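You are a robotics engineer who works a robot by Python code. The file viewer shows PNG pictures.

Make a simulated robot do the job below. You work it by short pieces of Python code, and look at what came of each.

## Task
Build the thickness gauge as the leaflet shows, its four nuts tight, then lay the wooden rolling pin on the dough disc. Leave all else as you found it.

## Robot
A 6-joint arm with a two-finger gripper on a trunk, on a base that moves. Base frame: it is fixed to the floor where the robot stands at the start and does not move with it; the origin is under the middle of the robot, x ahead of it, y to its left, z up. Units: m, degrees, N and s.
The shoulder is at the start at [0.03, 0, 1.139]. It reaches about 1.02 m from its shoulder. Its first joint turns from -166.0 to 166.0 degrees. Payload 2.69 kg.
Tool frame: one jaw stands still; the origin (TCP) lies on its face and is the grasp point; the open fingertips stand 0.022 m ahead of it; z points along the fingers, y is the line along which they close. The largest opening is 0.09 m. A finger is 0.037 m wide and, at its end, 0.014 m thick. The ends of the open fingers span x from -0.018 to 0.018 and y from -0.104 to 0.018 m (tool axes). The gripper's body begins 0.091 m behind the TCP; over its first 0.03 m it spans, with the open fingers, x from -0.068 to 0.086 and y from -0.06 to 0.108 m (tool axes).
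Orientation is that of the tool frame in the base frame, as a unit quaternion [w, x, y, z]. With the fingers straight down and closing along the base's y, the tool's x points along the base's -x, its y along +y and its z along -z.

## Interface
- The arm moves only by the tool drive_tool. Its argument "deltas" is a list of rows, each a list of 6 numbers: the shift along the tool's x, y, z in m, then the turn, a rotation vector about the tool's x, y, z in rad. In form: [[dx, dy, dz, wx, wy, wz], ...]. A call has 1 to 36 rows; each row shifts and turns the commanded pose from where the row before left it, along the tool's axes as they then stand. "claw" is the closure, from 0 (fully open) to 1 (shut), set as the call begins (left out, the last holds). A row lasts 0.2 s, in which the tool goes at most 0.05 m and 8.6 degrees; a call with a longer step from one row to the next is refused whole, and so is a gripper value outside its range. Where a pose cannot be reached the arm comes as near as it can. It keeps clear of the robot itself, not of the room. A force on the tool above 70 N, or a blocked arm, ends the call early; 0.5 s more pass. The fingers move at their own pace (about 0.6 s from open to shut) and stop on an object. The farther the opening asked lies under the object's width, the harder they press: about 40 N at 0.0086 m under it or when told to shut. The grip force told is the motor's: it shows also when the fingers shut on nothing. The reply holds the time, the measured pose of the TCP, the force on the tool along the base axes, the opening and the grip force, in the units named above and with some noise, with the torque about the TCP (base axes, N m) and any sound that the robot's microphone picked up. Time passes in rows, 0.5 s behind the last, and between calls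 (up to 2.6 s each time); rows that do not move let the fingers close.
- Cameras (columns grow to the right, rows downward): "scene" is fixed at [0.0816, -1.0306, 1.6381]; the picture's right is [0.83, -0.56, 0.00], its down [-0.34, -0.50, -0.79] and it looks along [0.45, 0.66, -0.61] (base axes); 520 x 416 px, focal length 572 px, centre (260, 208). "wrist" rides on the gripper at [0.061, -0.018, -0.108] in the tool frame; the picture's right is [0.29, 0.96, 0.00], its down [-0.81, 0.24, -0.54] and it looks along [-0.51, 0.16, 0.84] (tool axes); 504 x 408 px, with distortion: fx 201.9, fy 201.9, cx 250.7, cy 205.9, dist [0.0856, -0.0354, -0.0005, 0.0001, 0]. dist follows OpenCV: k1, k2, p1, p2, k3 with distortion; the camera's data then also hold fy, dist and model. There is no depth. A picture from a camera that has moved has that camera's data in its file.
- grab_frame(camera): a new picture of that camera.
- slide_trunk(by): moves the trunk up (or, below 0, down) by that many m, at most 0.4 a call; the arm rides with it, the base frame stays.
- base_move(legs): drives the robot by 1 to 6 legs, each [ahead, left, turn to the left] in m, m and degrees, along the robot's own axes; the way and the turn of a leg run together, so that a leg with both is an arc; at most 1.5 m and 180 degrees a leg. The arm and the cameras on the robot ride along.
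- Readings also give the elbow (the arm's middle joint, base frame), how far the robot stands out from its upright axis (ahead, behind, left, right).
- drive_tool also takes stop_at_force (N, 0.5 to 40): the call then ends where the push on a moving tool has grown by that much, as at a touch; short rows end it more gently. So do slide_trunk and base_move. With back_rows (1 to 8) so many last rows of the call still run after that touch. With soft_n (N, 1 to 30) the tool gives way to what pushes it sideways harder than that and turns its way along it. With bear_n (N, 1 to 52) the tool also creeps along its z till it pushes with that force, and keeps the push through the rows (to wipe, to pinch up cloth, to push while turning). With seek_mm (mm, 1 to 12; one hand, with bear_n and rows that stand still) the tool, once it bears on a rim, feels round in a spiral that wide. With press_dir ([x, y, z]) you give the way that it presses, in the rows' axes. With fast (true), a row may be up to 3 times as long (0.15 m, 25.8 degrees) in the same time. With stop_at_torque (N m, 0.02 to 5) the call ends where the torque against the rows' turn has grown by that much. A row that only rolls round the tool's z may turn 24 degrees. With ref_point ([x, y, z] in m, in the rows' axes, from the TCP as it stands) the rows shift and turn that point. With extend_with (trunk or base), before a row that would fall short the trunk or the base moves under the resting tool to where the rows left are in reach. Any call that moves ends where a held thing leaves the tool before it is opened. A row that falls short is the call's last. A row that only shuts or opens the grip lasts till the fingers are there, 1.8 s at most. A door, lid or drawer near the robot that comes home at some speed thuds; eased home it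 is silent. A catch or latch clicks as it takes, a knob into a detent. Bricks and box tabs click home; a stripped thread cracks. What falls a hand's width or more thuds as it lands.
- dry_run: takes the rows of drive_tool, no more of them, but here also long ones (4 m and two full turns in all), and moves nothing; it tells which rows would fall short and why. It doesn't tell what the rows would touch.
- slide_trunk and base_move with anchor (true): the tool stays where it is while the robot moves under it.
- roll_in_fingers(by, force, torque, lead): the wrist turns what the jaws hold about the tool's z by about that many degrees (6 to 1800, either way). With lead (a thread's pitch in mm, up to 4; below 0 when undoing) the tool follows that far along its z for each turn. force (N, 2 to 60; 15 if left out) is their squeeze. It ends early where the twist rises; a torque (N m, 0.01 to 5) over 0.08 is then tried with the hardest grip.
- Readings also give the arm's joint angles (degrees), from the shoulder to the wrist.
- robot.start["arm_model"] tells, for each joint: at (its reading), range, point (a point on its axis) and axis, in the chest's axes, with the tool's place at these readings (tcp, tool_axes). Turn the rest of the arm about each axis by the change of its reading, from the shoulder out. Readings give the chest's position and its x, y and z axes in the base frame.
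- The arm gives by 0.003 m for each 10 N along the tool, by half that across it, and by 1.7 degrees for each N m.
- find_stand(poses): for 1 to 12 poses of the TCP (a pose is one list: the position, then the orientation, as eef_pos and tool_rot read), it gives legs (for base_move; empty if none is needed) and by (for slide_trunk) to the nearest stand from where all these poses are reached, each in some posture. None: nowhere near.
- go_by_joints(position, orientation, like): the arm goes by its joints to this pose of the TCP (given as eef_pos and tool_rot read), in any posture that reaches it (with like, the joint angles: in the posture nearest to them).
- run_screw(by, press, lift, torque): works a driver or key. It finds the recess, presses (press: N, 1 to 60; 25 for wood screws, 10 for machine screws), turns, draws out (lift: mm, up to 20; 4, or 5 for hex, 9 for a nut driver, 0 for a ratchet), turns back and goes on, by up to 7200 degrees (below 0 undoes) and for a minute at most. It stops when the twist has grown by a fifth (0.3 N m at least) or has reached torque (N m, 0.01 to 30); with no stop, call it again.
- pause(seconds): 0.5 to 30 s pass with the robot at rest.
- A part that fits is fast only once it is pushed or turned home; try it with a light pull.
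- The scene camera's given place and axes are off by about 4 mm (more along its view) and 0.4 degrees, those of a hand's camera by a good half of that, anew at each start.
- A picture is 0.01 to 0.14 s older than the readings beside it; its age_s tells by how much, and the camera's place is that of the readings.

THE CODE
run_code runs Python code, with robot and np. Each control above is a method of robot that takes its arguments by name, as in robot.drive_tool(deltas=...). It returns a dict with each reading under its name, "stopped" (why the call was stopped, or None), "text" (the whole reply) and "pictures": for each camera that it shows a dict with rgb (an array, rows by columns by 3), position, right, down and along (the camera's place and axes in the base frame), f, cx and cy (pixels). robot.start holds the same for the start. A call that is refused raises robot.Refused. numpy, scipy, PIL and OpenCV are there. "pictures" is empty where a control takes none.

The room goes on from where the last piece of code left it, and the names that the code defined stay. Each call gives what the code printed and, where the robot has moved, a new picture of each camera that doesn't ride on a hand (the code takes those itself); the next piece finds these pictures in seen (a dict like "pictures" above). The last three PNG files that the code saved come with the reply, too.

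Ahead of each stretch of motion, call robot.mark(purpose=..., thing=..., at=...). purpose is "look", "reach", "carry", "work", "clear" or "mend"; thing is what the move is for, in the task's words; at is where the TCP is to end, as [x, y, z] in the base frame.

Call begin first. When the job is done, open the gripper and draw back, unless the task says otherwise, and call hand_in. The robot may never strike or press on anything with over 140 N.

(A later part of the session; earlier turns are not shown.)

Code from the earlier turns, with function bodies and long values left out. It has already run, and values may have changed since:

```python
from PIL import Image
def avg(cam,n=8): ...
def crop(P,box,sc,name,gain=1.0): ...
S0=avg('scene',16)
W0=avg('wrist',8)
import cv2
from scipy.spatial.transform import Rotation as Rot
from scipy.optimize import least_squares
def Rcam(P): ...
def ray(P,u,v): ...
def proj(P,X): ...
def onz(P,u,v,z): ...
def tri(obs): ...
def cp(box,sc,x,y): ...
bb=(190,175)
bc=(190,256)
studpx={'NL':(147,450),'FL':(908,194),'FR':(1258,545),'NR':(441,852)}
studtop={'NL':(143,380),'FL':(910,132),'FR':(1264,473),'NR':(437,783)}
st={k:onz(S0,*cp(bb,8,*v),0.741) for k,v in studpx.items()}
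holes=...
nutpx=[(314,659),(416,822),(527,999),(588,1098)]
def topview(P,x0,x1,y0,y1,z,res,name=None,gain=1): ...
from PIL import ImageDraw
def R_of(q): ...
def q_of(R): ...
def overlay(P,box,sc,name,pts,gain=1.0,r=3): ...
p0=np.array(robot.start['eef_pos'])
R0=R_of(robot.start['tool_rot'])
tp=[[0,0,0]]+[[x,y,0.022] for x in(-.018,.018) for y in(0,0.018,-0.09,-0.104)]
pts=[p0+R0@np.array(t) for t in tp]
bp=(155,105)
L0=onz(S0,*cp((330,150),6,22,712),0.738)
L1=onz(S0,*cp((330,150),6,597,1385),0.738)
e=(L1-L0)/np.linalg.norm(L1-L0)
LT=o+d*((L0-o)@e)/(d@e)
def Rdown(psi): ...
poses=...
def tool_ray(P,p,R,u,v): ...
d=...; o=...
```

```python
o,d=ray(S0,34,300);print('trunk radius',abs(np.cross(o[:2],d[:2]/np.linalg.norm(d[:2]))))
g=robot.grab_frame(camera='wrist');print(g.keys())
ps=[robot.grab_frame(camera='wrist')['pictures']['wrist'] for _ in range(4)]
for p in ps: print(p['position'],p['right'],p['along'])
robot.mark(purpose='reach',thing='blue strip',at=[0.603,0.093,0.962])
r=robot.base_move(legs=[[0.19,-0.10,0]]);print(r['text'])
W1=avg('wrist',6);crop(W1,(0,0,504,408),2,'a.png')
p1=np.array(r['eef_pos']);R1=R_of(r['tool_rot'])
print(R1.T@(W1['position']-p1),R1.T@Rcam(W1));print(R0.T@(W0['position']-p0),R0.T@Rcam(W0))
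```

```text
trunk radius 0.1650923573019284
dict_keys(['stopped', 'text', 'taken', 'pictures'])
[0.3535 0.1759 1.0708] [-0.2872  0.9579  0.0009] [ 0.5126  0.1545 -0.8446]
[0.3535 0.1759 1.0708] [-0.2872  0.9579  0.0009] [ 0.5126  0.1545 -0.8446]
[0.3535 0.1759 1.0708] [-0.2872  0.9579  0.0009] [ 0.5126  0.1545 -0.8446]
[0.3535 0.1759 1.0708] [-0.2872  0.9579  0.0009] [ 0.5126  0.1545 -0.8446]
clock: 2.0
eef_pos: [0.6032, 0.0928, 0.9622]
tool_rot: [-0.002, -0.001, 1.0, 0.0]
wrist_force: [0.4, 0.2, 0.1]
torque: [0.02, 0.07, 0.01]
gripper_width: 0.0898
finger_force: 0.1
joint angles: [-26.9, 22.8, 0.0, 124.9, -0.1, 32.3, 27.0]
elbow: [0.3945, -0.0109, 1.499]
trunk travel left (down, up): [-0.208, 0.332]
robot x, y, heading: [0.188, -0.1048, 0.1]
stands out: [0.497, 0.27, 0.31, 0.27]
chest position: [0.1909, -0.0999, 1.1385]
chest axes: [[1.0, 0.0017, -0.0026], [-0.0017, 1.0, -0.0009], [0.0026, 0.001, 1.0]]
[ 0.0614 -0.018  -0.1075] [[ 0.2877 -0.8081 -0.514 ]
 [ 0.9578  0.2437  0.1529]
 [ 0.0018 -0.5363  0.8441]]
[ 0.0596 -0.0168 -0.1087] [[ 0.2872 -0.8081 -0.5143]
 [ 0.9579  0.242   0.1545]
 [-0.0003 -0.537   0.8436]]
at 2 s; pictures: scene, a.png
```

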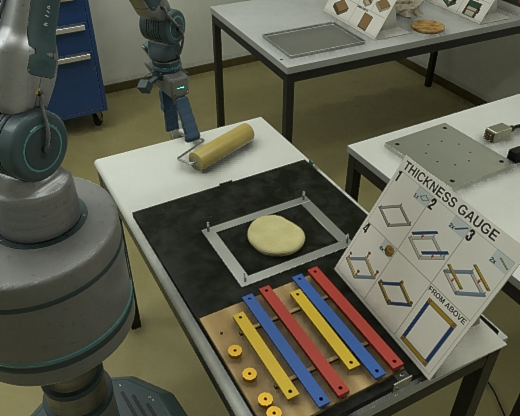

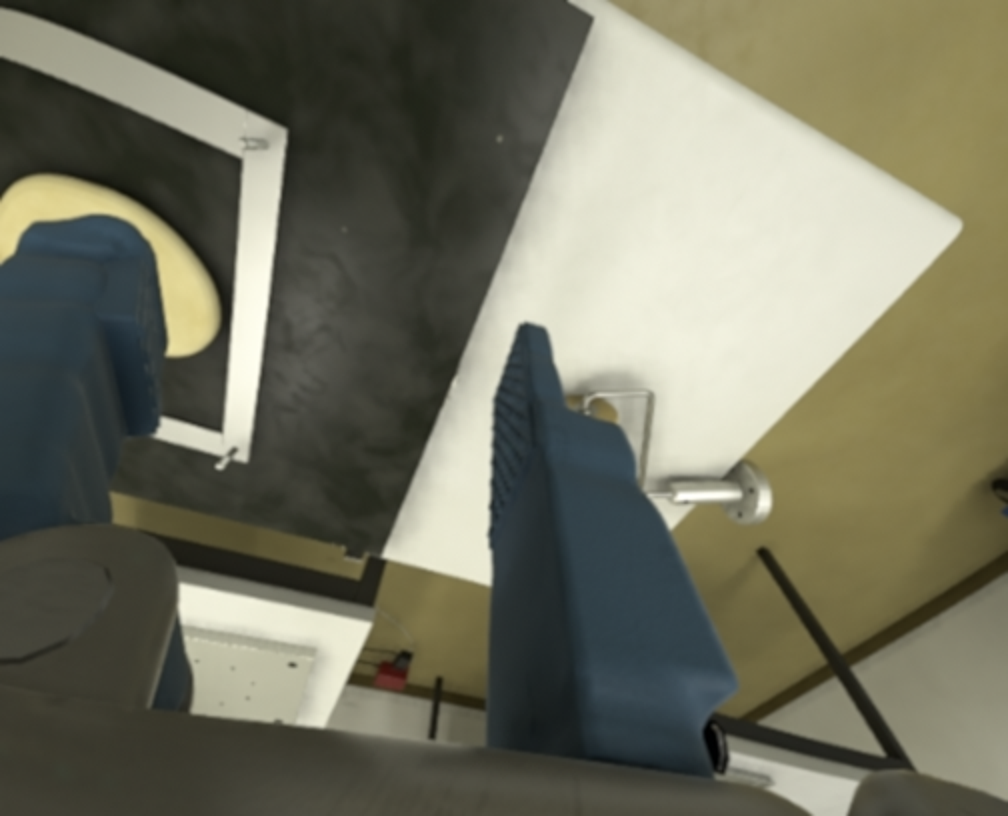

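```python
from scipy.spatial.transform import Slerp
CT=np.array([0.0611,-0.018,-0.1077]);_M=np.array([[0.2874,-0.8081,-0.5141],[0.9578,0.2428,0.1538],[0.0005,-0.5367,0.8438]])
CR=Rot.from_matrix(_M).as_matrix()
LOG=[]
def tool_from(P):
    R=Rot.from_matrix(Rcam(P)).as_matrix()@CR.T; return np.array(P['position'])-R@CT,R
def pose():
    return tool_from(robot.grab_frame(camera='wrist')['pictures']['wrist'])
def rows_from(p,R,seq):
    rows=[]
    for q,Q in seq:
        rows.append([float(x) for x in np.r_[R.T@(q-p),Rot.from_matrix(R.T@Q).as_rotvec()]]);p,R=q,Q
    return rows
def path(p,R,wps,v=0.04,w=7.5,blend=0.03,nmin=2):
    P=[np.array(p,float)]+[np.array(a,float) for a,_ in wps];Rs=[R]+[b for _,b in wps]
    c=[max(np.linalg.norm(P[i+1]-P[i])/v,np.degrees(Rot.from_matrix(Rs[i].T@Rs[i+1]).magnitude())/w,1e-3) for i in range(len(P)-1)]
    s=np.r_[0,np.cumsum(c)];T=s[-1];sl=Slerp(s,Rot.from_matrix(np.array(Rs)));P=np.array(P)
    lin=lambda t:np.array([np.interp(t,s,P[:,k]) for k in range(3)])
    def at(t):
        for i in range(1,len(s)-1):
            b=min(blend/v,c[i-1]/2,c[i]/2)
            if abs(t-s[i])<b:
                a=(t-s[i]+b)/(2*b);return (1-a)**2*lin(s[i]-b)+2*a*(1-a)*P[i]+a*a*lin(s[i]+b)
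        return lin(t)
    n=nmin
    while True:
        wt=np.array([min(1,(i+0.7)/2.2,(n-i-0.4)/2.5) for i in range(n)])
        if wt.sum()>=T:break
        n+=1
    ts=np.clip(np.cumsum(wt)/wt.sum()*T,0,T)
    return [(at(t),sl(t).as_matrix()) for t in ts]
def ypr(R):
    E=R@np.diag([-1.,1,-1]);return Rot.from_matrix(E).as_euler('ZYX',degrees=True)
def rep(r):
    p,R=pose();LOG.append((r['eef_pos'],r['tool_rot'],p,R))
    print('t',r['clock'],'stop',r['stopped'],'pos',p,'ypr',ypr(R).round(2),'F',r['wrist_force'],'T',r['torque'],'w',r['gripper_width'],'ff',r['finger_force'])
    known={'stopped','clock','eef_pos','tool_rot','wrist_force','torque','gripper_width','finger_force','joint angles','elbow','trunk travel left (down, up)','robot x, y, heading','stands out','chest position','chest axes','text','pictures'}
    ex={k:v for k,v in r.items() if k not in known}
    if ex: print('   ',ex)
    return r
def go(wps,v=0.04,w=7.5,blend=0.03,nmin=2,still=0,frm=None,**kw):
    global CMD
    p,R=frm if frm is not None else pose()
    rows=rows_from(p,R,path(p,R,wps,v,w,blend,nmin))+[[0.]*6]*still
    while rows:
        r=robot.drive_tool(deltas=rows[:36],**kw);rows=rows[36:]
        if r['stopped']:break
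    CMD=(np.array(wps[-1][0],float),wps[-1][1])
    return rep(r)
robot.mark(purpose='reach',thing='blue strip',at=[0.525,-0.39,0.78])
r=go([([0.57,-0.15,0.90],Rdown(-45))],claw=0.6)
print(r['text'])
W2=avg('wrist',6);crop(W2,(0,0,504,408),3,'a.png')
S2=avg('scene',6);crop(S2,(130,30,290,210),7,'b.png',1.5)
```

```text
t 4.3 stop None pos [ 0.5687 -0.1498  0.9011] ypr [-45.01  -0.06   0.01] F [0.0, 0.1, 1.9] T [-0.04, 0.0, 0.01] w 0.0361 ff 0.0
    {"joints allow a turn about the tool's z of": [130.0, -210.0]}
clock: 4.3
eef_pos: [0.5673, -0.1485, 0.9008]
tool_rot: [0.001, 0.383, 0.924, -0.001]
wrist_force: [0.0, 0.1, 1.9]
torque: [-0.04, 0.0, 0.01]
gripper_width: 0.0361
finger_force: 0.0
joint angles: [7.9, 25.1, 0.0, 138.9, -0.1, 15.8, 37.3]
elbow: [0.4233, -0.1277, 1.4913]
joints allow a turn about the tool's z of: [130.0, -210.0]
trunk travel left (down, up): [-0.208, 0.332]
robot x, y, heading: [0.1878, -0.1047, 0.1]
stands out: [0.507, 0.27, 0.27, 0.27]
chest position: [0.1918, -0.1026, 1.1389]
chest axes: [[1.0, 0.0019, -0.0024], [-0.0019, 1.0, 0.0002], [0.0024, -0.0002, 1.0]]
at 4 s; pictures: scene, a.png, b.png
```

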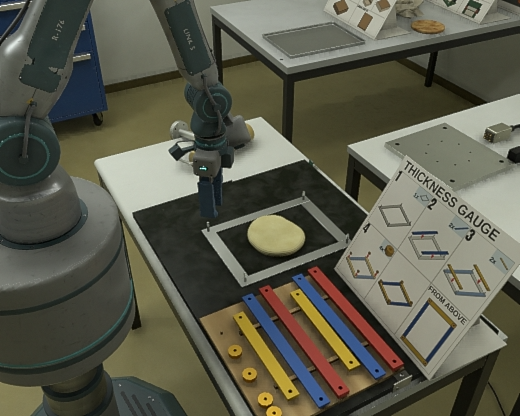

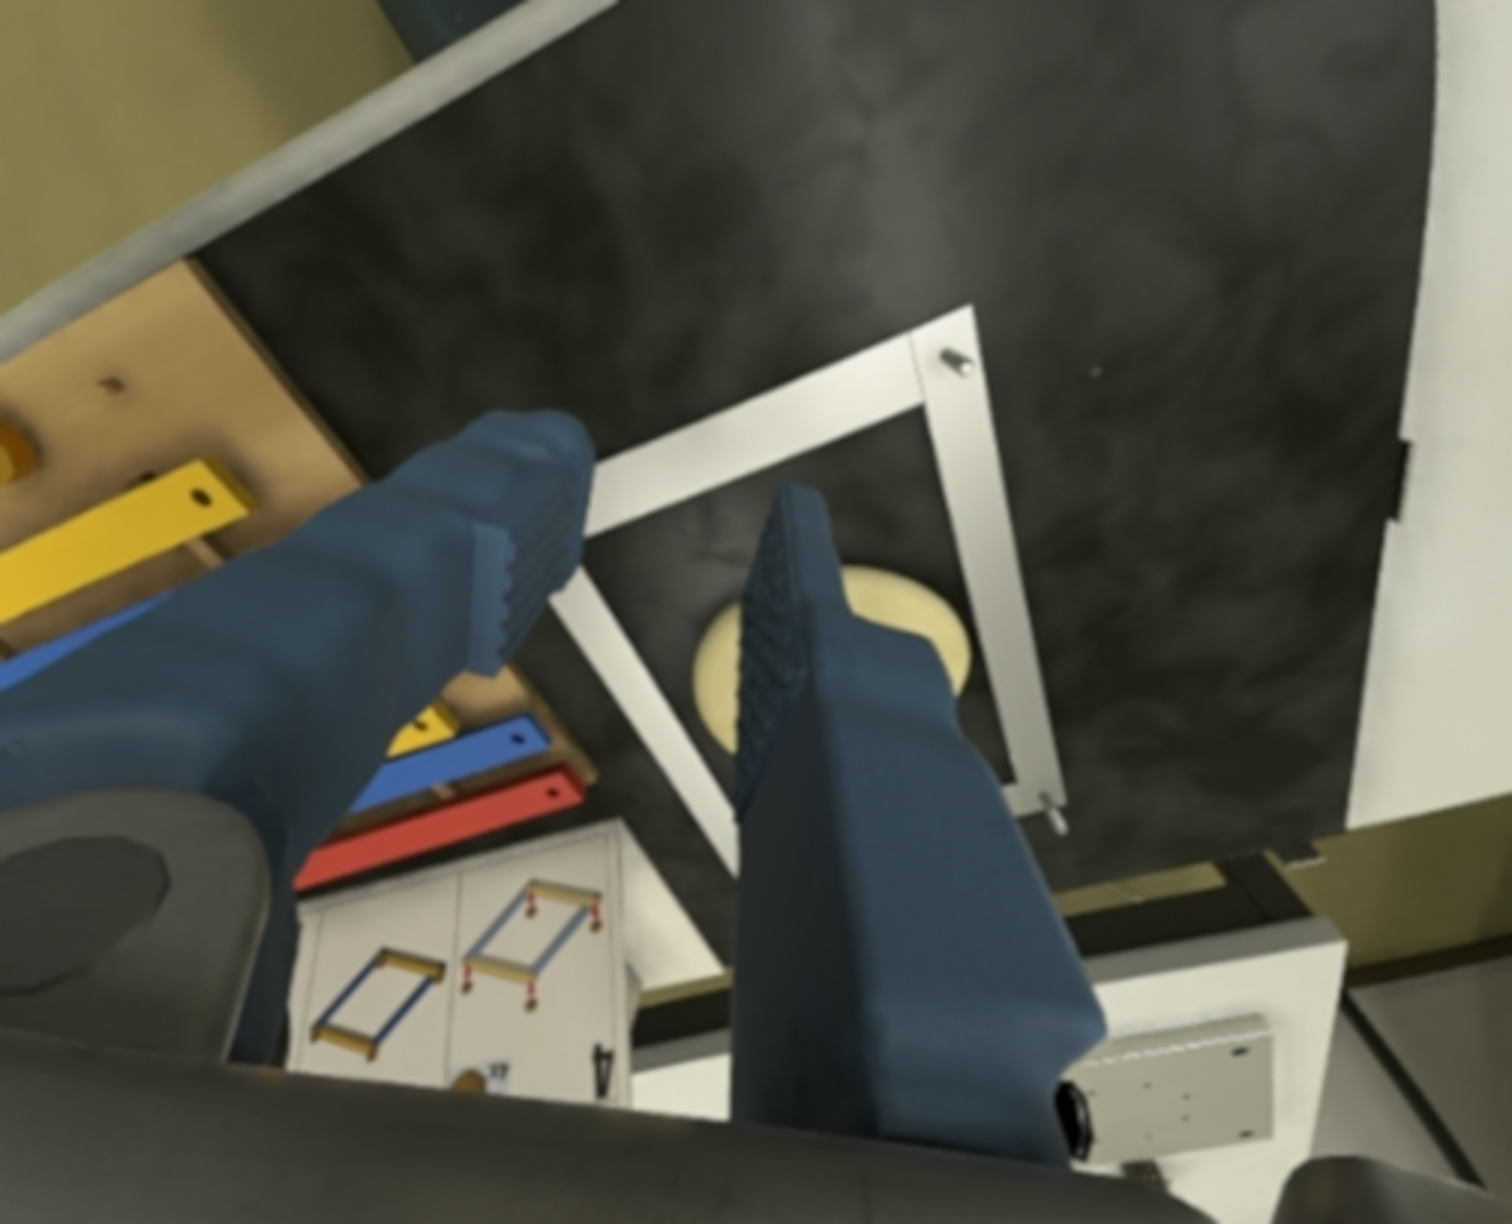

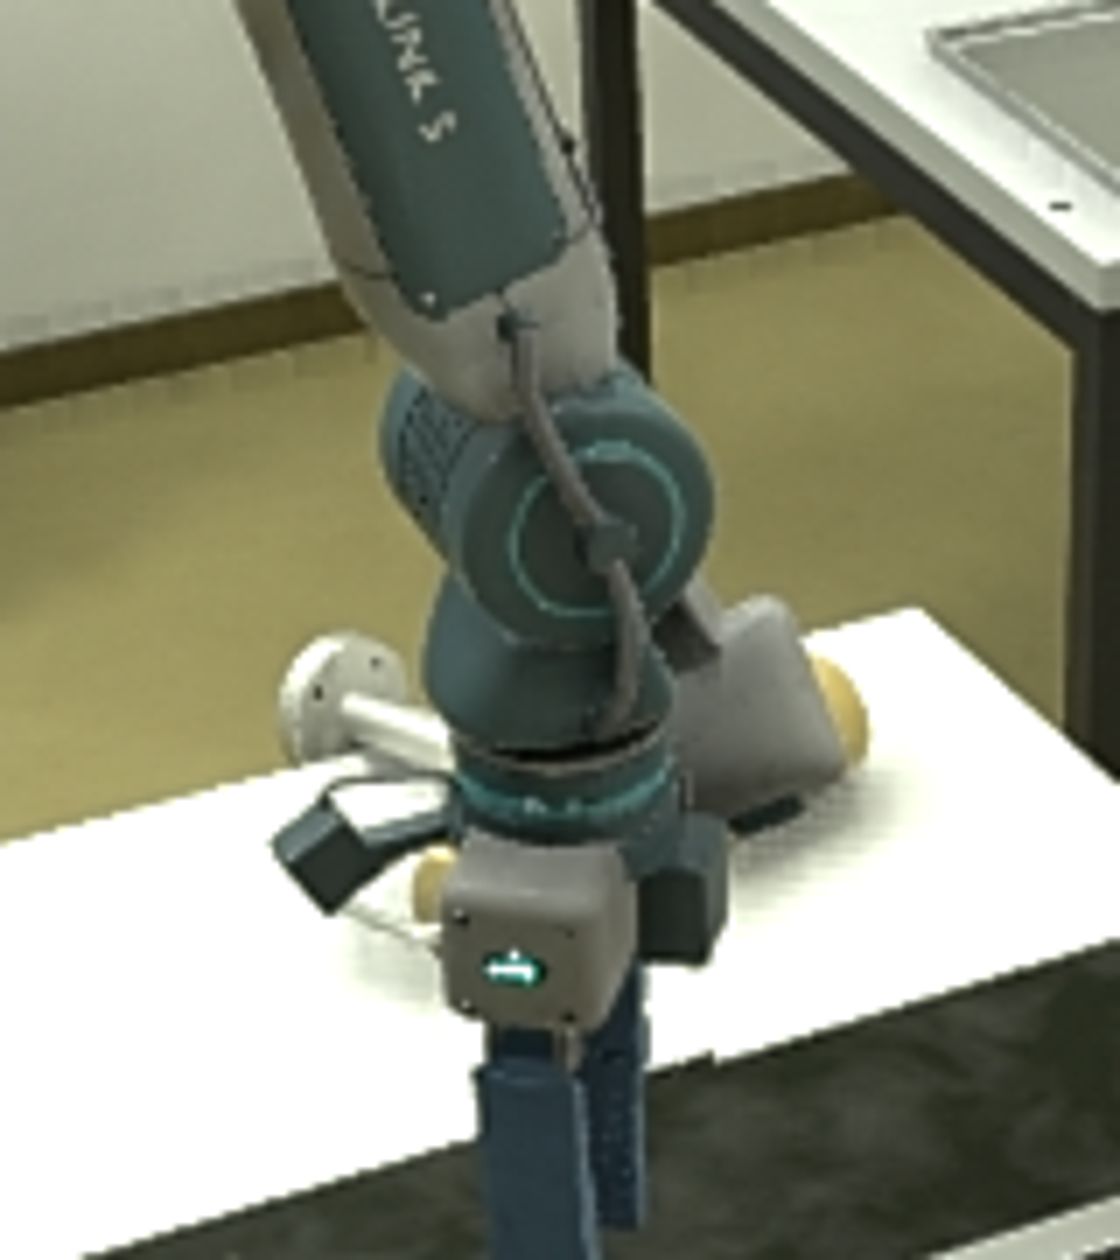

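```python
U=np.array([np.cos(np.radians(-6)),np.sin(np.radians(-6)),0]);V=np.array([-U[1],U[0],0]);Z=np.array([0,0,1.])
t=np.array([0.5306,-0.3307,0.83])-0.05*V+0.015*U
r=go([(t,Rdown(-96))],still=1)
print(t,r['eef_pos'],r['chest position'])
W3=avg('wrist',6);crop(W3,(0,0,504,408),3,'a.png')
S3=avg('scene',6);crop(S3,(170,150,360,350),6,'b.png',1.5)
```

```text
t 7.5 stop None pos [ 0.5405 -0.3831  0.8316] ypr [-96.08   0.16  -0.13] F [-0.3, -0.5, -0.1] T [0.02, -0.01, -0.02] w 0.0361 ff 0.0
    {"joints allow a turn about the tool's z of": [120.0, -230.0]}
[ 0.5403 -0.382   0.83  ] [0.5407, -0.382, 0.8306] [0.192, -0.1027, 1.1398]
at 8 s; pictures: scene, a.png, b.png
```

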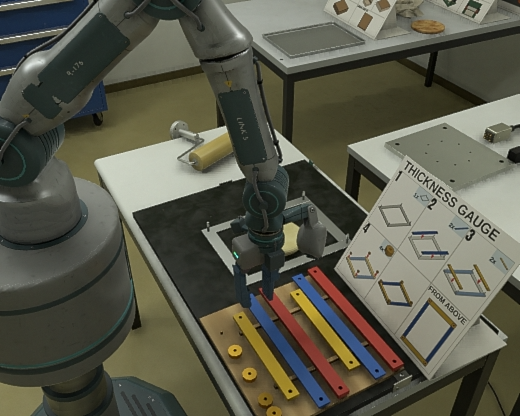

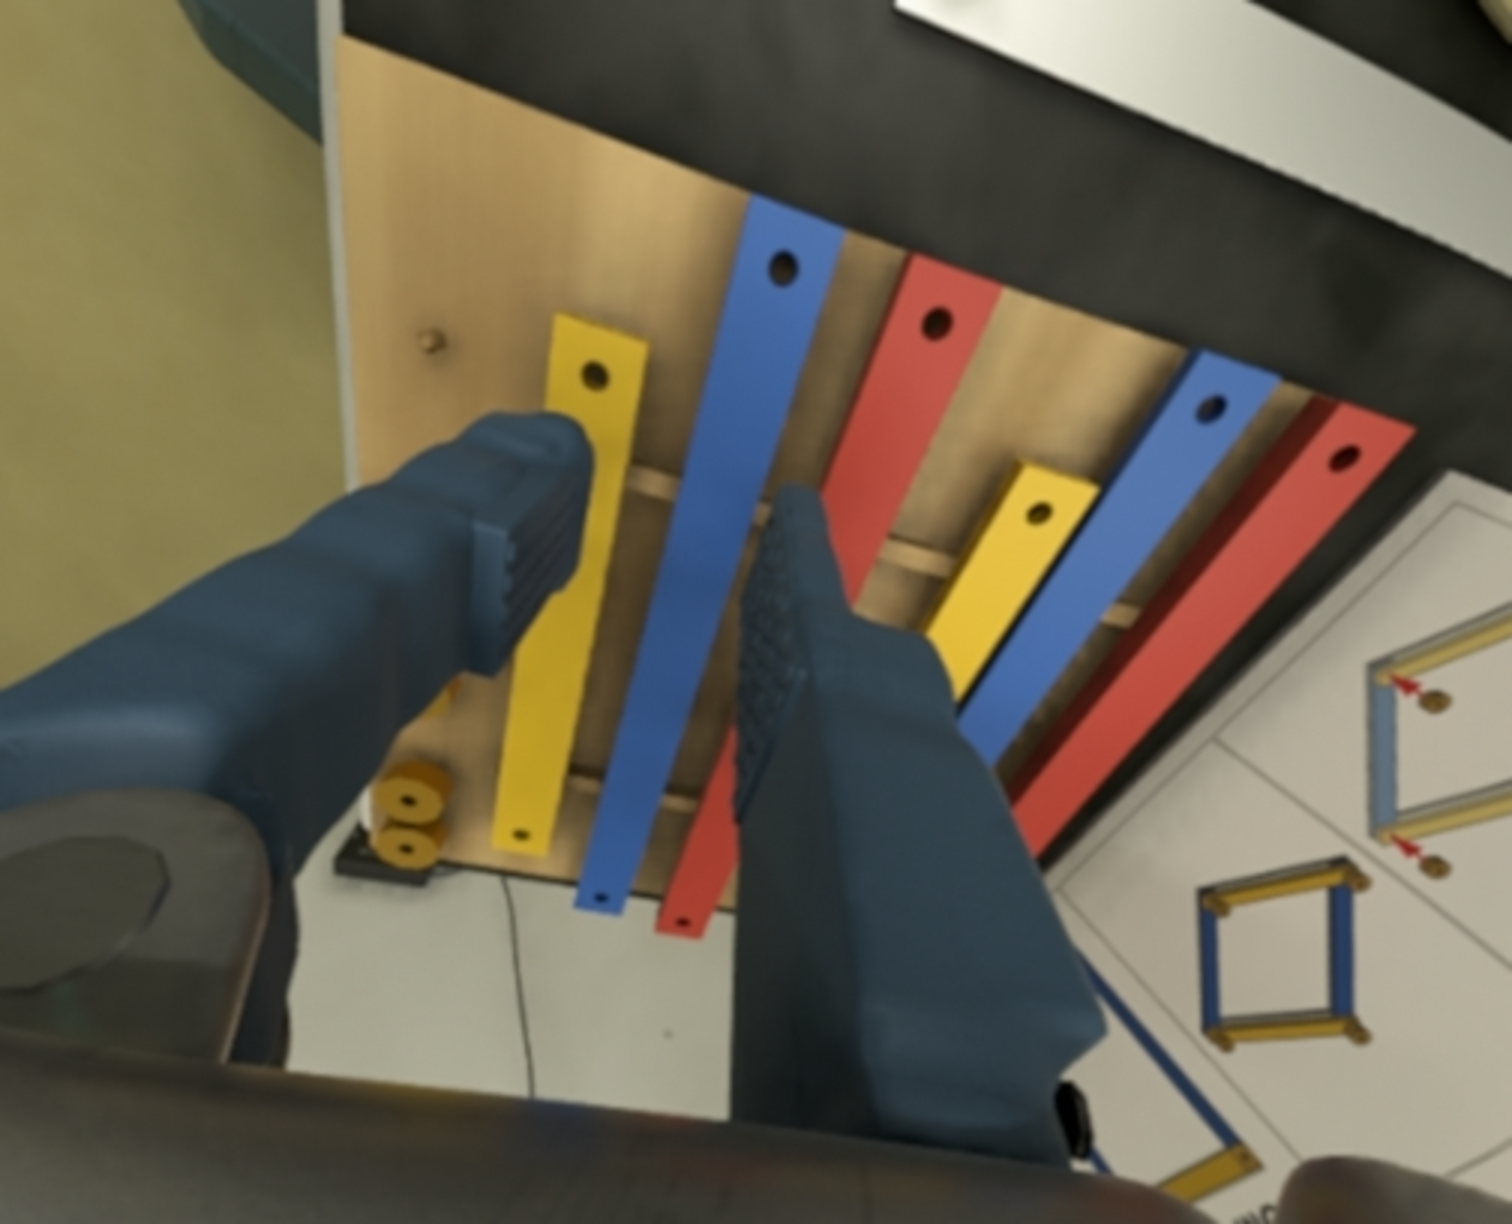

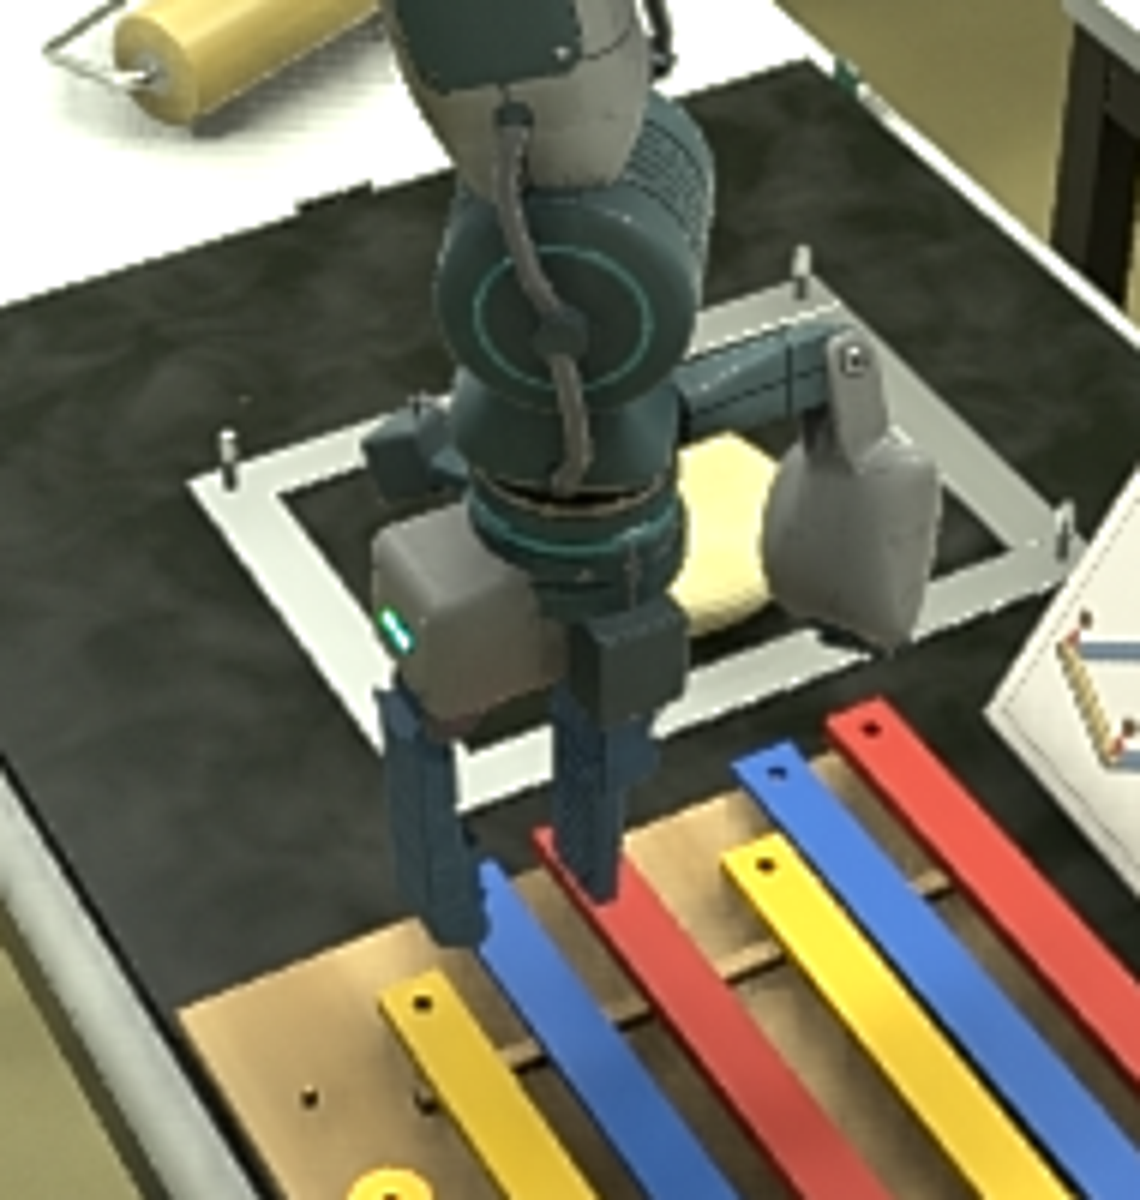

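```python
from scipy import ndimage as ndi
def blob(P,u,v,rad,ch=None,frac=0.5,up=8):
    # centre of a dark spot
    im=P['rgb'];g=np.arange(-rad,rad+1e-6,1/up);X,Y=np.meshgrid(g,g)
    for _ in range(2):
        pa=np.stack([ndi.map_coordinates(im[...,c],[Y+v,X+u],order=3,mode='nearest') for c in range(3)],-1)
        rr=np.hypot(X,Y);bg=np.median(pa[(rr>rad*0.85)&(rr<=rad)],0);c=int(np.argmax(bg)) if ch is None else ch
        a=pa[...,c];lo=np.percentile(a[rr<rad*0.5],15);m=(a<bg[c]-(bg[c]-lo)*frac)&(rr<=rad)
        lab,n=ndi.label(m);k=lab[m][np.argmin(rr[m])];m=lab==k
        u+=X[m].mean();v+=Y[m].mean()
    return u,v,2*np.sqrt(m.sum()/np.pi)/up
OBS=[]
VIEWS={'S0':S0,'W0':W0,'W1':W1,'W2':W2,'W3':W3}
def add(vw,nm,uv,sig=0.3): OBS.append((vw,nm,uv[0],uv[1],sig))
for k,(a,b) in holes.items():
    add('S0',k+'a',blob(S0,*cp(bc,7,*a),3.3),0.15);add('S0',k+'b',blob(S0,*cp(bc,7,*b),3.6),0.15)
for i,n in enumerate(nutpx): add('S0','N%d'%(i+1),blob(S0,*cp(bc,7,*n),3.2),0.15)
O=(0,0)
for nm,xy,rad in [('Y1a',(595,375),9),('B1a',(783,268),10),('R1a',(937,323),10),('Y2a',(1039,513),8),('B2a',(1211,409),8),('R2a',(1344,458),8),('Y1b',(520,834),4.5),('B1b',(600,897),4),('R1b',(682,922),4),('N3',(408,800),5),('N4',(406,849),5)]:
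    b=blob(W3,*cp(O,3,*xy),rad,frac=0.4);add('W3',nm,b,0.2);print(nm,np.round(b,2))
for nm,xy,rad in [('Y1a',(201,496),6),('B2a',(517,739),4.5),('R2a',(552,793),4)]: add('W2',nm,blob(W2,*cp(O,3,*xy),rad),0.25)
crop(W2,(290,90,380,150),14,'a.png');crop(W2,(315,245,375,290),20,'b.png');crop(W1,(90,50,190,250),7,'c.png')
```

```text
Y1a [197.92 124.9    9.53]
B1a [260.62  89.1   10.97]
R1a [311.86 107.45  10.66]
Y2a [346.   170.68   8.06]
B2a [403.34 135.96   9.54]
R2a [447.71 152.31   9.16]
Y1b [173.29 277.83   4.71]
B1b [199.95 298.81   4.06]
R1b [227.18 307.01   4.05]
N3 [135.68 266.52   4.52]
N4 [134.98 282.53   4.27]
at 8 s; pictures: a.png, b.png, c.png
```

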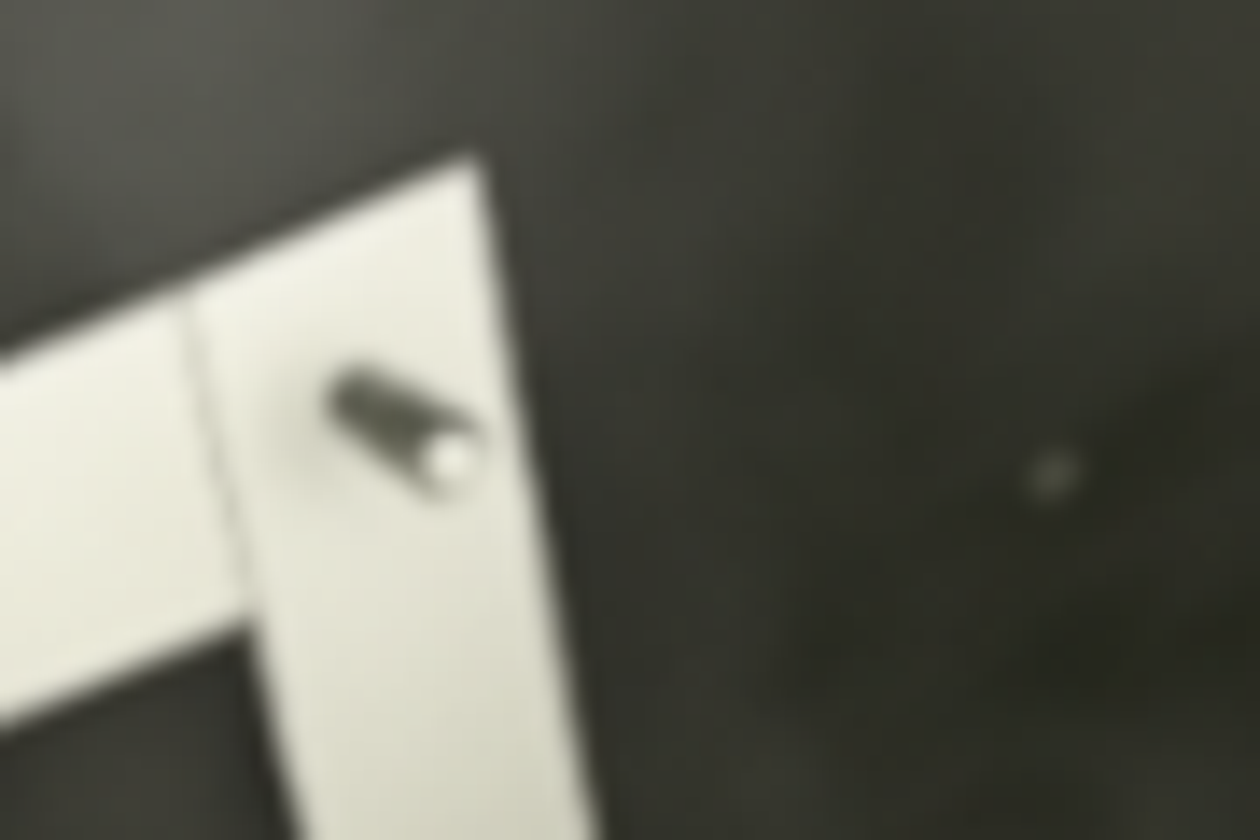

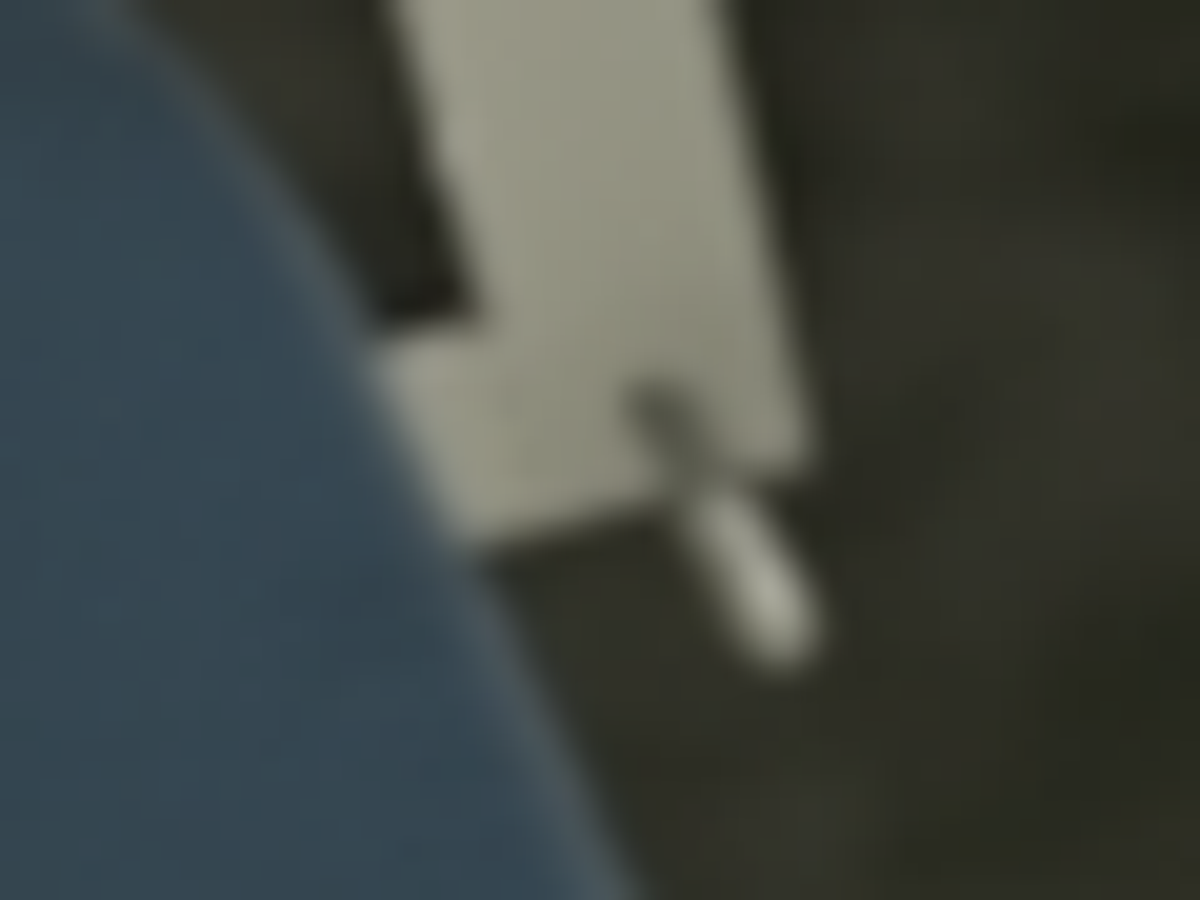

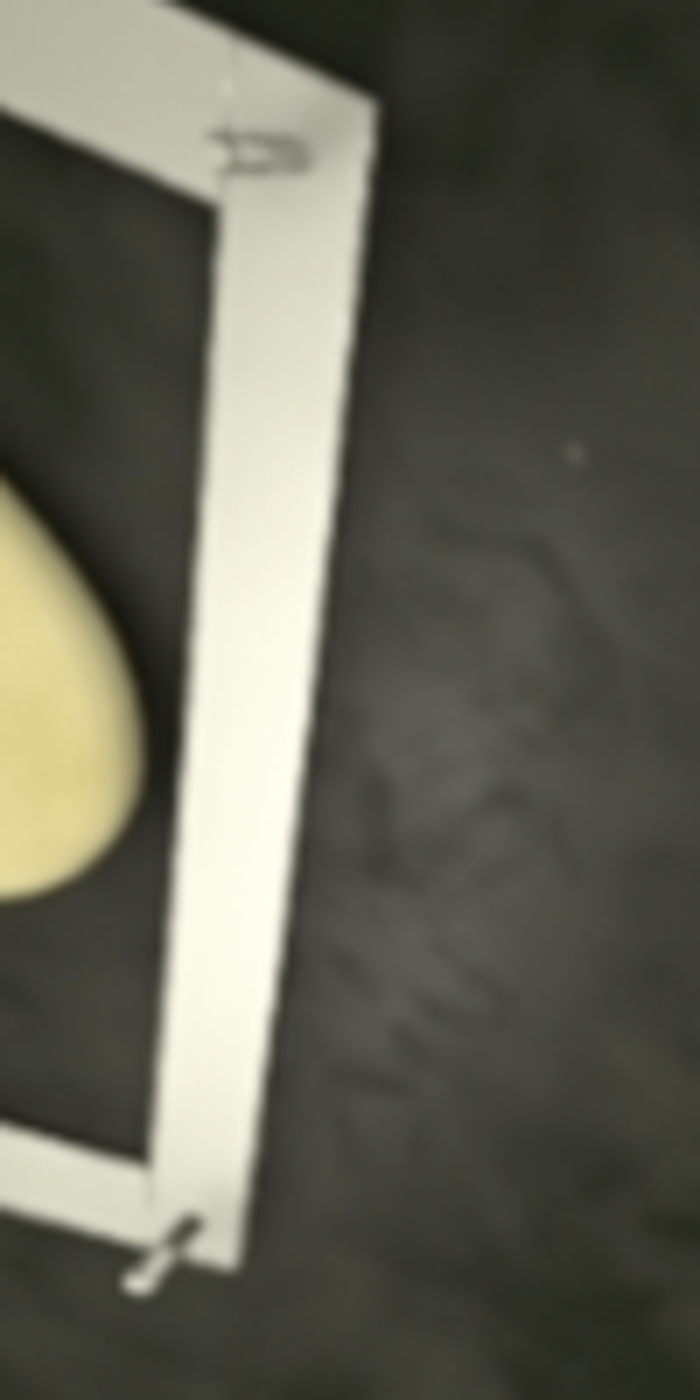

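```python
for nm,xy in [('oNL',(480,148)),('iNL',(252,620)),('tNL',(450,459)),('bNL',(358,394)),('sp1',(1053,476))]: add('W2',nm,cp((290,90),14,*xy),0.3)
for nm,xy in [('oFL',(822,470)),('iFL',(487,318)),('tFL',(786,645)),('bFL',(655,402))]: add('W2',nm,cp((315,245),20,*xy),0.4)
for nm,xy in [('oNL',(381,100)),('iNL',(217,207)),('tNL',(214,153)),('bNL',(296,154)),('sp1',(575,453)),('oFL',(240,1272)),('iFL',(149,1165)),('tFL',(137,1284)),('bFL',(190,1224))]: add('W1',nm,cp((90,50),7,*xy),0.4)
for nm,xy in [('oNL',(87,444)),('iNL',(210,459)),('sp1',(167,331)),('oFL',(918,165)),('iFL',(888,234)),('oNR',(416,899)),('iNR',(467,805)),('iFR',(1187,532))]: add('S0',nm,cp(bb,8,*xy),0.4)
for k in studpx:
    add('S0','b'+k,cp(bb,8,*studpx[k]),0.4);add('S0','t'+k,cp(bb,8,*studtop[k]),0.4)
add('W3','oNR',cp(O,3,894,8),0.5)
add('W0','sp2',cp(O,3,489,525),0.4);add('W1','sp2',cp(O,2,500,138.5),0.4);add('W0','sp1',cp(O,3,320,607),0.5)
add('S0','brd',cp(bc,7,66,438),0.5);add('W2','brd',cp(O,3,185,259),0.5);add('W3','brd',cp(O,3,337,34),0.7)
add('S0','mat',(132.3,211.7),0.7);add('W0','mat',cp(O,3,574,421),0.7);add('W1','mat',cp(O,2,594,17),0.7)
add('S0','L0',cp(bb,8,1149,749),0.5);add('W2','L0',cp(O,3,619,818),0.7);add('W3','L0',cp(O,3,1448,470),0.7)
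CAL=np.zeros(12)
def cor(P,c=None):
    c=CAL if c is None else c
    c=c[6:] if 'dist' in P else c[:6]
    Q=dict(P);R=Rot.from_matrix(Rcam(P)).as_matrix();Q['position']=np.array(P['position'])+R@c[:3];R=R@Rot.from_rotvec(c[3:]).as_matrix()
    Q['right'],Q['down'],Q['along']=R.T;return Q
PT={}
def bundle(show=True):
    global CAL,PT,FRM
    names=sorted({o[1] for o in OBS});ix={n:i for i,n in enumerate(names)}
    X0=[]
    for n in names:
        o=[o for o in OBS if o[1]==n][0];X0.append(PT.get(n,onz(VIEWS[o[0]],o[2],o[3],0.755)))
    by={vw:[o for o in OBS if o[0]==vw] for vw in VIEWS};by={k:v for k,v in by.items() if v}
    def res(x):
        c=x[:12];f=x[12:21];X=x[21:].reshape(-1,3);out=[]
        for vw,os_ in by.items():
            uv=proj(cor(VIEWS[vw],c),X[[ix[o[1]] for o in os_]]);A=np.array([o[2:] for o in os_])
            out+=list(((uv-A[:,:2])/A[:,2:]).ravel())
        out+=list(c/np.array([.004,.004,.006,.007,.007,.007,.002,.002,.003,.004,.004,.004]))
        g=lambda n:X[ix[n]]
        for a,b in[('B1a','B1b'),('B1a','B2a'),('B2a','B2b'),('Y1a','Y1b'),('Y1a','Y2a'),('Y2a','Y2b'),('R1a','R1b'),('R1a','R2a'),('R2a','R2b'),('N1','N3'),('N2','N3'),('sp1','sp2')]: out.append((g(a)[2]-g(b)[2])/0.0002)
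        cx,cy,zz,th,la,lb,h,m,mi=f;u=np.array([np.cos(th),np.sin(th),0]);v=np.array([-u[1],u[0],0])
        for k,(a,b) in {'NL':(-1,1),'FL':(1,1),'NR':(-1,-1),'FR':(1,-1)}.items():
            s=np.array([cx,cy,zz])+a*la/2*u+b*lb/2*v
            for pre,q in(('b',s),('t',s+h*Z),('o',s+m*(a*u+b*v)),('i',s-mi*(a*u+b*v))):
                if pre+k in ix: out+=list((g(pre+k)-q)/0.0002)
        for k,l in(('B1',la),('B2',la),('R1',la),('R2',la),('Y1',lb),('Y2',lb)): out.append((np.linalg.norm(g(k+'a')-g(k+'b'))-l)/0.0002)
        return np.array(out)
    s=least_squares(res,np.r_[CAL,[0.71,-0.179,0.741,-0.105,0.274,0.198,0.025,0.013,0.013],np.ravel(X0)],loss='soft_l1',x_scale=0.001)
    CAL=s.x[:12];FRM=s.x[12:21];PT={n:s.x[21:].reshape(-1,3)[i] for n,i in ix.items()}
    sd=np.sqrt(np.diag(np.linalg.pinv(s.jac.T@s.jac)))
    print('cal',CAL,'\nsd',sd[:12],'\nframe',FRM,np.degrees(FRM[3]),sd[12:21],'rms',np.sqrt(np.mean(s.fun**2)))
    i=0
    for vw,os_ in by.items():
        for o in os_:
            if np.abs(s.fun[i:i+2]).max()>2: print('  big',vw,o[1],s.fun[i:i+2]*o[4])
            i+=2
    if show:
        for n in names: print(n,PT[n],round(PT[n]@U,4),round(PT[n]@V,4))
bundle()
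```

```text
cal [-0.0001 -0.0026  0.0122 -0.0009  0.0044  0.0003  0.0006  0.0014  0.0015  0.0004  0.     -0.0053] 
sd [0.0024 0.003  0.0033 0.0018 0.0019 0.0019 0.0007 0.0017 0.0025 0.0016 0.0018 0.0016] 
frame [ 0.712  -0.1843  0.7455 -0.1068  0.2697  0.1942  0.0272  0.0134  0.0135] -6.118113934841882 [0.0008 0.0008 0.003  0.0022 0.0007 0.0005 0.0006 0.0003 0.0004] rms 0.7289480314822824
  big S0 mat [-1.377   1.6337]
  big W1 oNL [-0.1469  1.1131]
  big W2 oNL [0.6923 0.151 ]
  big W2 iNL [-0.8058 -0.1433]
  big W2 oFL [ 0.356  -0.9594]
B1a [ 0.5382 -0.3298  0.7635] 0.5698 -0.2717
B1b [ 0.5093 -0.5978  0.7635] 0.569 -0.5413
B2a [ 0.6594 -0.3417  0.7636] 0.6915 -0.2709
B2b [ 0.6306 -0.6098  0.7636] 0.6909 -0.5405
L0 [ 0.7527 -0.347   0.7467] 0.7848 -0.2664
N1 [ 0.4415 -0.4254  0.7647] 0.4835 -0.377
N2 [ 0.4352 -0.4844  0.7647] 0.4835 -0.4363
N3 [ 0.4289 -0.5437  0.7647] 0.4833 -0.4959
N4 [ 0.4253 -0.5747  0.7647] 0.4831 -0.527
R1a [ 0.5782 -0.334   0.7683] 0.61 -0.2717
R1b [ 0.5492 -0.6021  0.7683] 0.6091 -0.5414
R2a [ 0.698  -0.3468  0.7683] 0.7305 -0.2719
R2b [ 0.6692 -0.6149  0.7683] 0.7298 -0.5416
Y1a [ 0.4941 -0.3631  0.7656] 0.5294 -0.3095
Y1b [ 0.4733 -0.5562  0.7655] 0.5288 -0.5037
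Y2a [ 0.6269 -0.3771  0.7656] 0.6629 -0.3095
Y2b [ 0.6033 -0.57    0.7655] 0.6595 -0.5038
bFL [ 0.8565 -0.1022  0.7456] 0.8625 -0.0121
bFR [ 0.8358 -0.2953  0.7455] 0.8621 -0.2063
bNL [ 0.5883 -0.0734  0.7455] 0.5927 -0.0115
bNR [ 0.5676 -0.2665  0.7455] 0.5924 -0.2057
brd [ 0.4311 -0.3062  0.7483] 0.4607 -0.2595
iFL [ 0.8415 -0.114   0.7454] 0.8488 -0.0254
iFR [ 0.8238 -0.2804  0.7455] 0.8485 -0.1927
iNL [ 0.6007 -0.088   0.7455] 0.6066 -0.0247
iNR [ 0.5825 -0.2545  0.7455] 0.6059 -0.1923
mat [0.4674 0.1078 0.7352] 0.4536 0.1561
oFL [ 0.8712 -0.0903  0.7455] 0.8759 0.0013
oNL [ 0.5759 -0.0587  0.7454] 0.5789 0.0018
oNR [ 0.5528 -0.2782  0.7455] 0.5789 -0.2189
sp1 [ 0.6251 -0.0223  0.7399] 0.624 0.0432
sp2 [0.5384 0.0715 0.7399] 0.5279 0.1274
tFL [ 0.8565 -0.1021  0.7726] 0.8624 -0.012
tFR [ 0.8358 -0.2953  0.7727] 0.8621 -0.2063
tNL [ 0.5883 -0.0735  0.7727] 0.5928 -0.0116
tNR [ 0.5676 -0.2665  0.7726] 0.5923 -0.2057
at 8 s; pictures: none, as the robot has not moved
```

```python
def uvview(P,u0,u1,v0,v1,z,res,name,gain=1,grid=0.01,marks=()):
    us=np.arange(u1,u0,-res);vs=np.arange(v1,v0,-res);A,B=np.meshgrid(us,vs,indexing='ij')
    X=A.reshape(-1,1)*U+B.reshape(-1,1)*V+z*Z
    uv=proj(P,X).astype(np.float32)
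    im=Image.fromarray(cv2.remap(np.clip(P['rgb']*gain,0,255).astype(np.uint8),uv[:,0].reshape(A.shape),uv[:,1].reshape(A.shape),cv2.INTER_CUBIC));d=ImageDraw.Draw(im)
    for a in np.arange(np.ceil(u0/grid)*grid,u1,grid): y=(u1-a)/res;d.line([0,y,10,y],fill=(0,255,0));d.text((12,y-5),'%.3f'%a,fill=(0,255,0))
    for b in np.arange(np.ceil(v0/grid)*grid,v1,grid): x=(v1-b)/res;d.line([x,0,x,10],fill=(0,255,0));d.text((x-15,12),'%.3f'%b,fill=(0,255,0))
    for m,rr in marks: x=(v1-m@V)/res;y=(u1-m@U)/res;q=rr/res;d.ellipse([x-q,y-q,x+q,y+q],outline=(255,0,255))
    im.save(name)
uvview(cor(W3),0.50,0.75,-0.42,-0.24,0.7635,0.0002,'a.png')
p3,R3=tool_from(W3);Wc=cor(W3)
for nm,(u,v),x in [('pivot',(15,303),0.022),('fix tip in',cp(O,3,780,487),0.018),('fix tip out',cp(O,3,820,492),0.018),('fix far tip',cp(O,3,742,600),-0.018),('fix pad top',cp(O,3,797,675),0.018),('fix pad top far',cp(O,3,735,822),-0.018),('mov tip in',cp(O,3,593,450),0.018),('mov tip',cp(O,3,550,410),0.018),('mov tip out',cp(O,3,480,418),0.018),('mov pad top',cp(O,3,505,528),0.018),('mov pad top far',cp(O,3,495,674),-0.018),('mov pad tip far',cp(O,3,578,570),-0.018)]:
    o,d=tool_ray(Wc,p3,R3,u,v);print(nm,o+d*(x-o[0])/d[0],o+d*(x*0.8-o[0])/d[0])
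tp=[[0,0,0]]+[[x,y,0.022] for x in(-.018,.018) for y in(0,0.014,-0.036,-0.05)]
overlay(cor(S3),(220,250,300,320),16,'b.png',[p3+R3@np.array(t) for t in tp],2)
overlay(Wc,(120,110,320,290),7,'c.png',[p3+R3@np.array(t) for t in tp],2)
```

```text
pivot [ 0.022  -0.0415 -0.0887] [ 0.0176 -0.0444 -0.0866]
fix tip in [0.018  0.0011 0.0149] [0.0144 0.0027 0.0255]
fix tip out [0.018  0.0104 0.0192] [0.0144 0.0127 0.0302]
fix far tip [-0.018   0.0031  0.0278] [-0.0144  0.0022  0.0215]
fix pad top [ 0.018   0.001  -0.0491] [ 0.0144  0.0026 -0.0441]
fix pad top far [-0.018   0.0034 -0.0419] [-0.0144  0.0025 -0.045 ]
mov tip in [ 0.018  -0.0355  0.0045] [ 0.0144 -0.0371  0.0142]
mov tip [ 0.018  -0.0472  0.019 ] [ 0.0144 -0.0498  0.0299]
mov tip out [ 0.018  -0.0548  0.0034] [ 0.0144 -0.0581  0.013 ]
mov pad top [ 0.018  -0.0387 -0.0326] [ 0.0144 -0.0406 -0.0261]
mov pad top far [-0.018  -0.0416 -0.0203] [-0.0144 -0.0405 -0.0244]
mov pad tip far [-0.018  -0.0374  0.0216] [-0.0144 -0.0365  0.0156]
at 8 s; pictures: a.png, b.png, c.png
```

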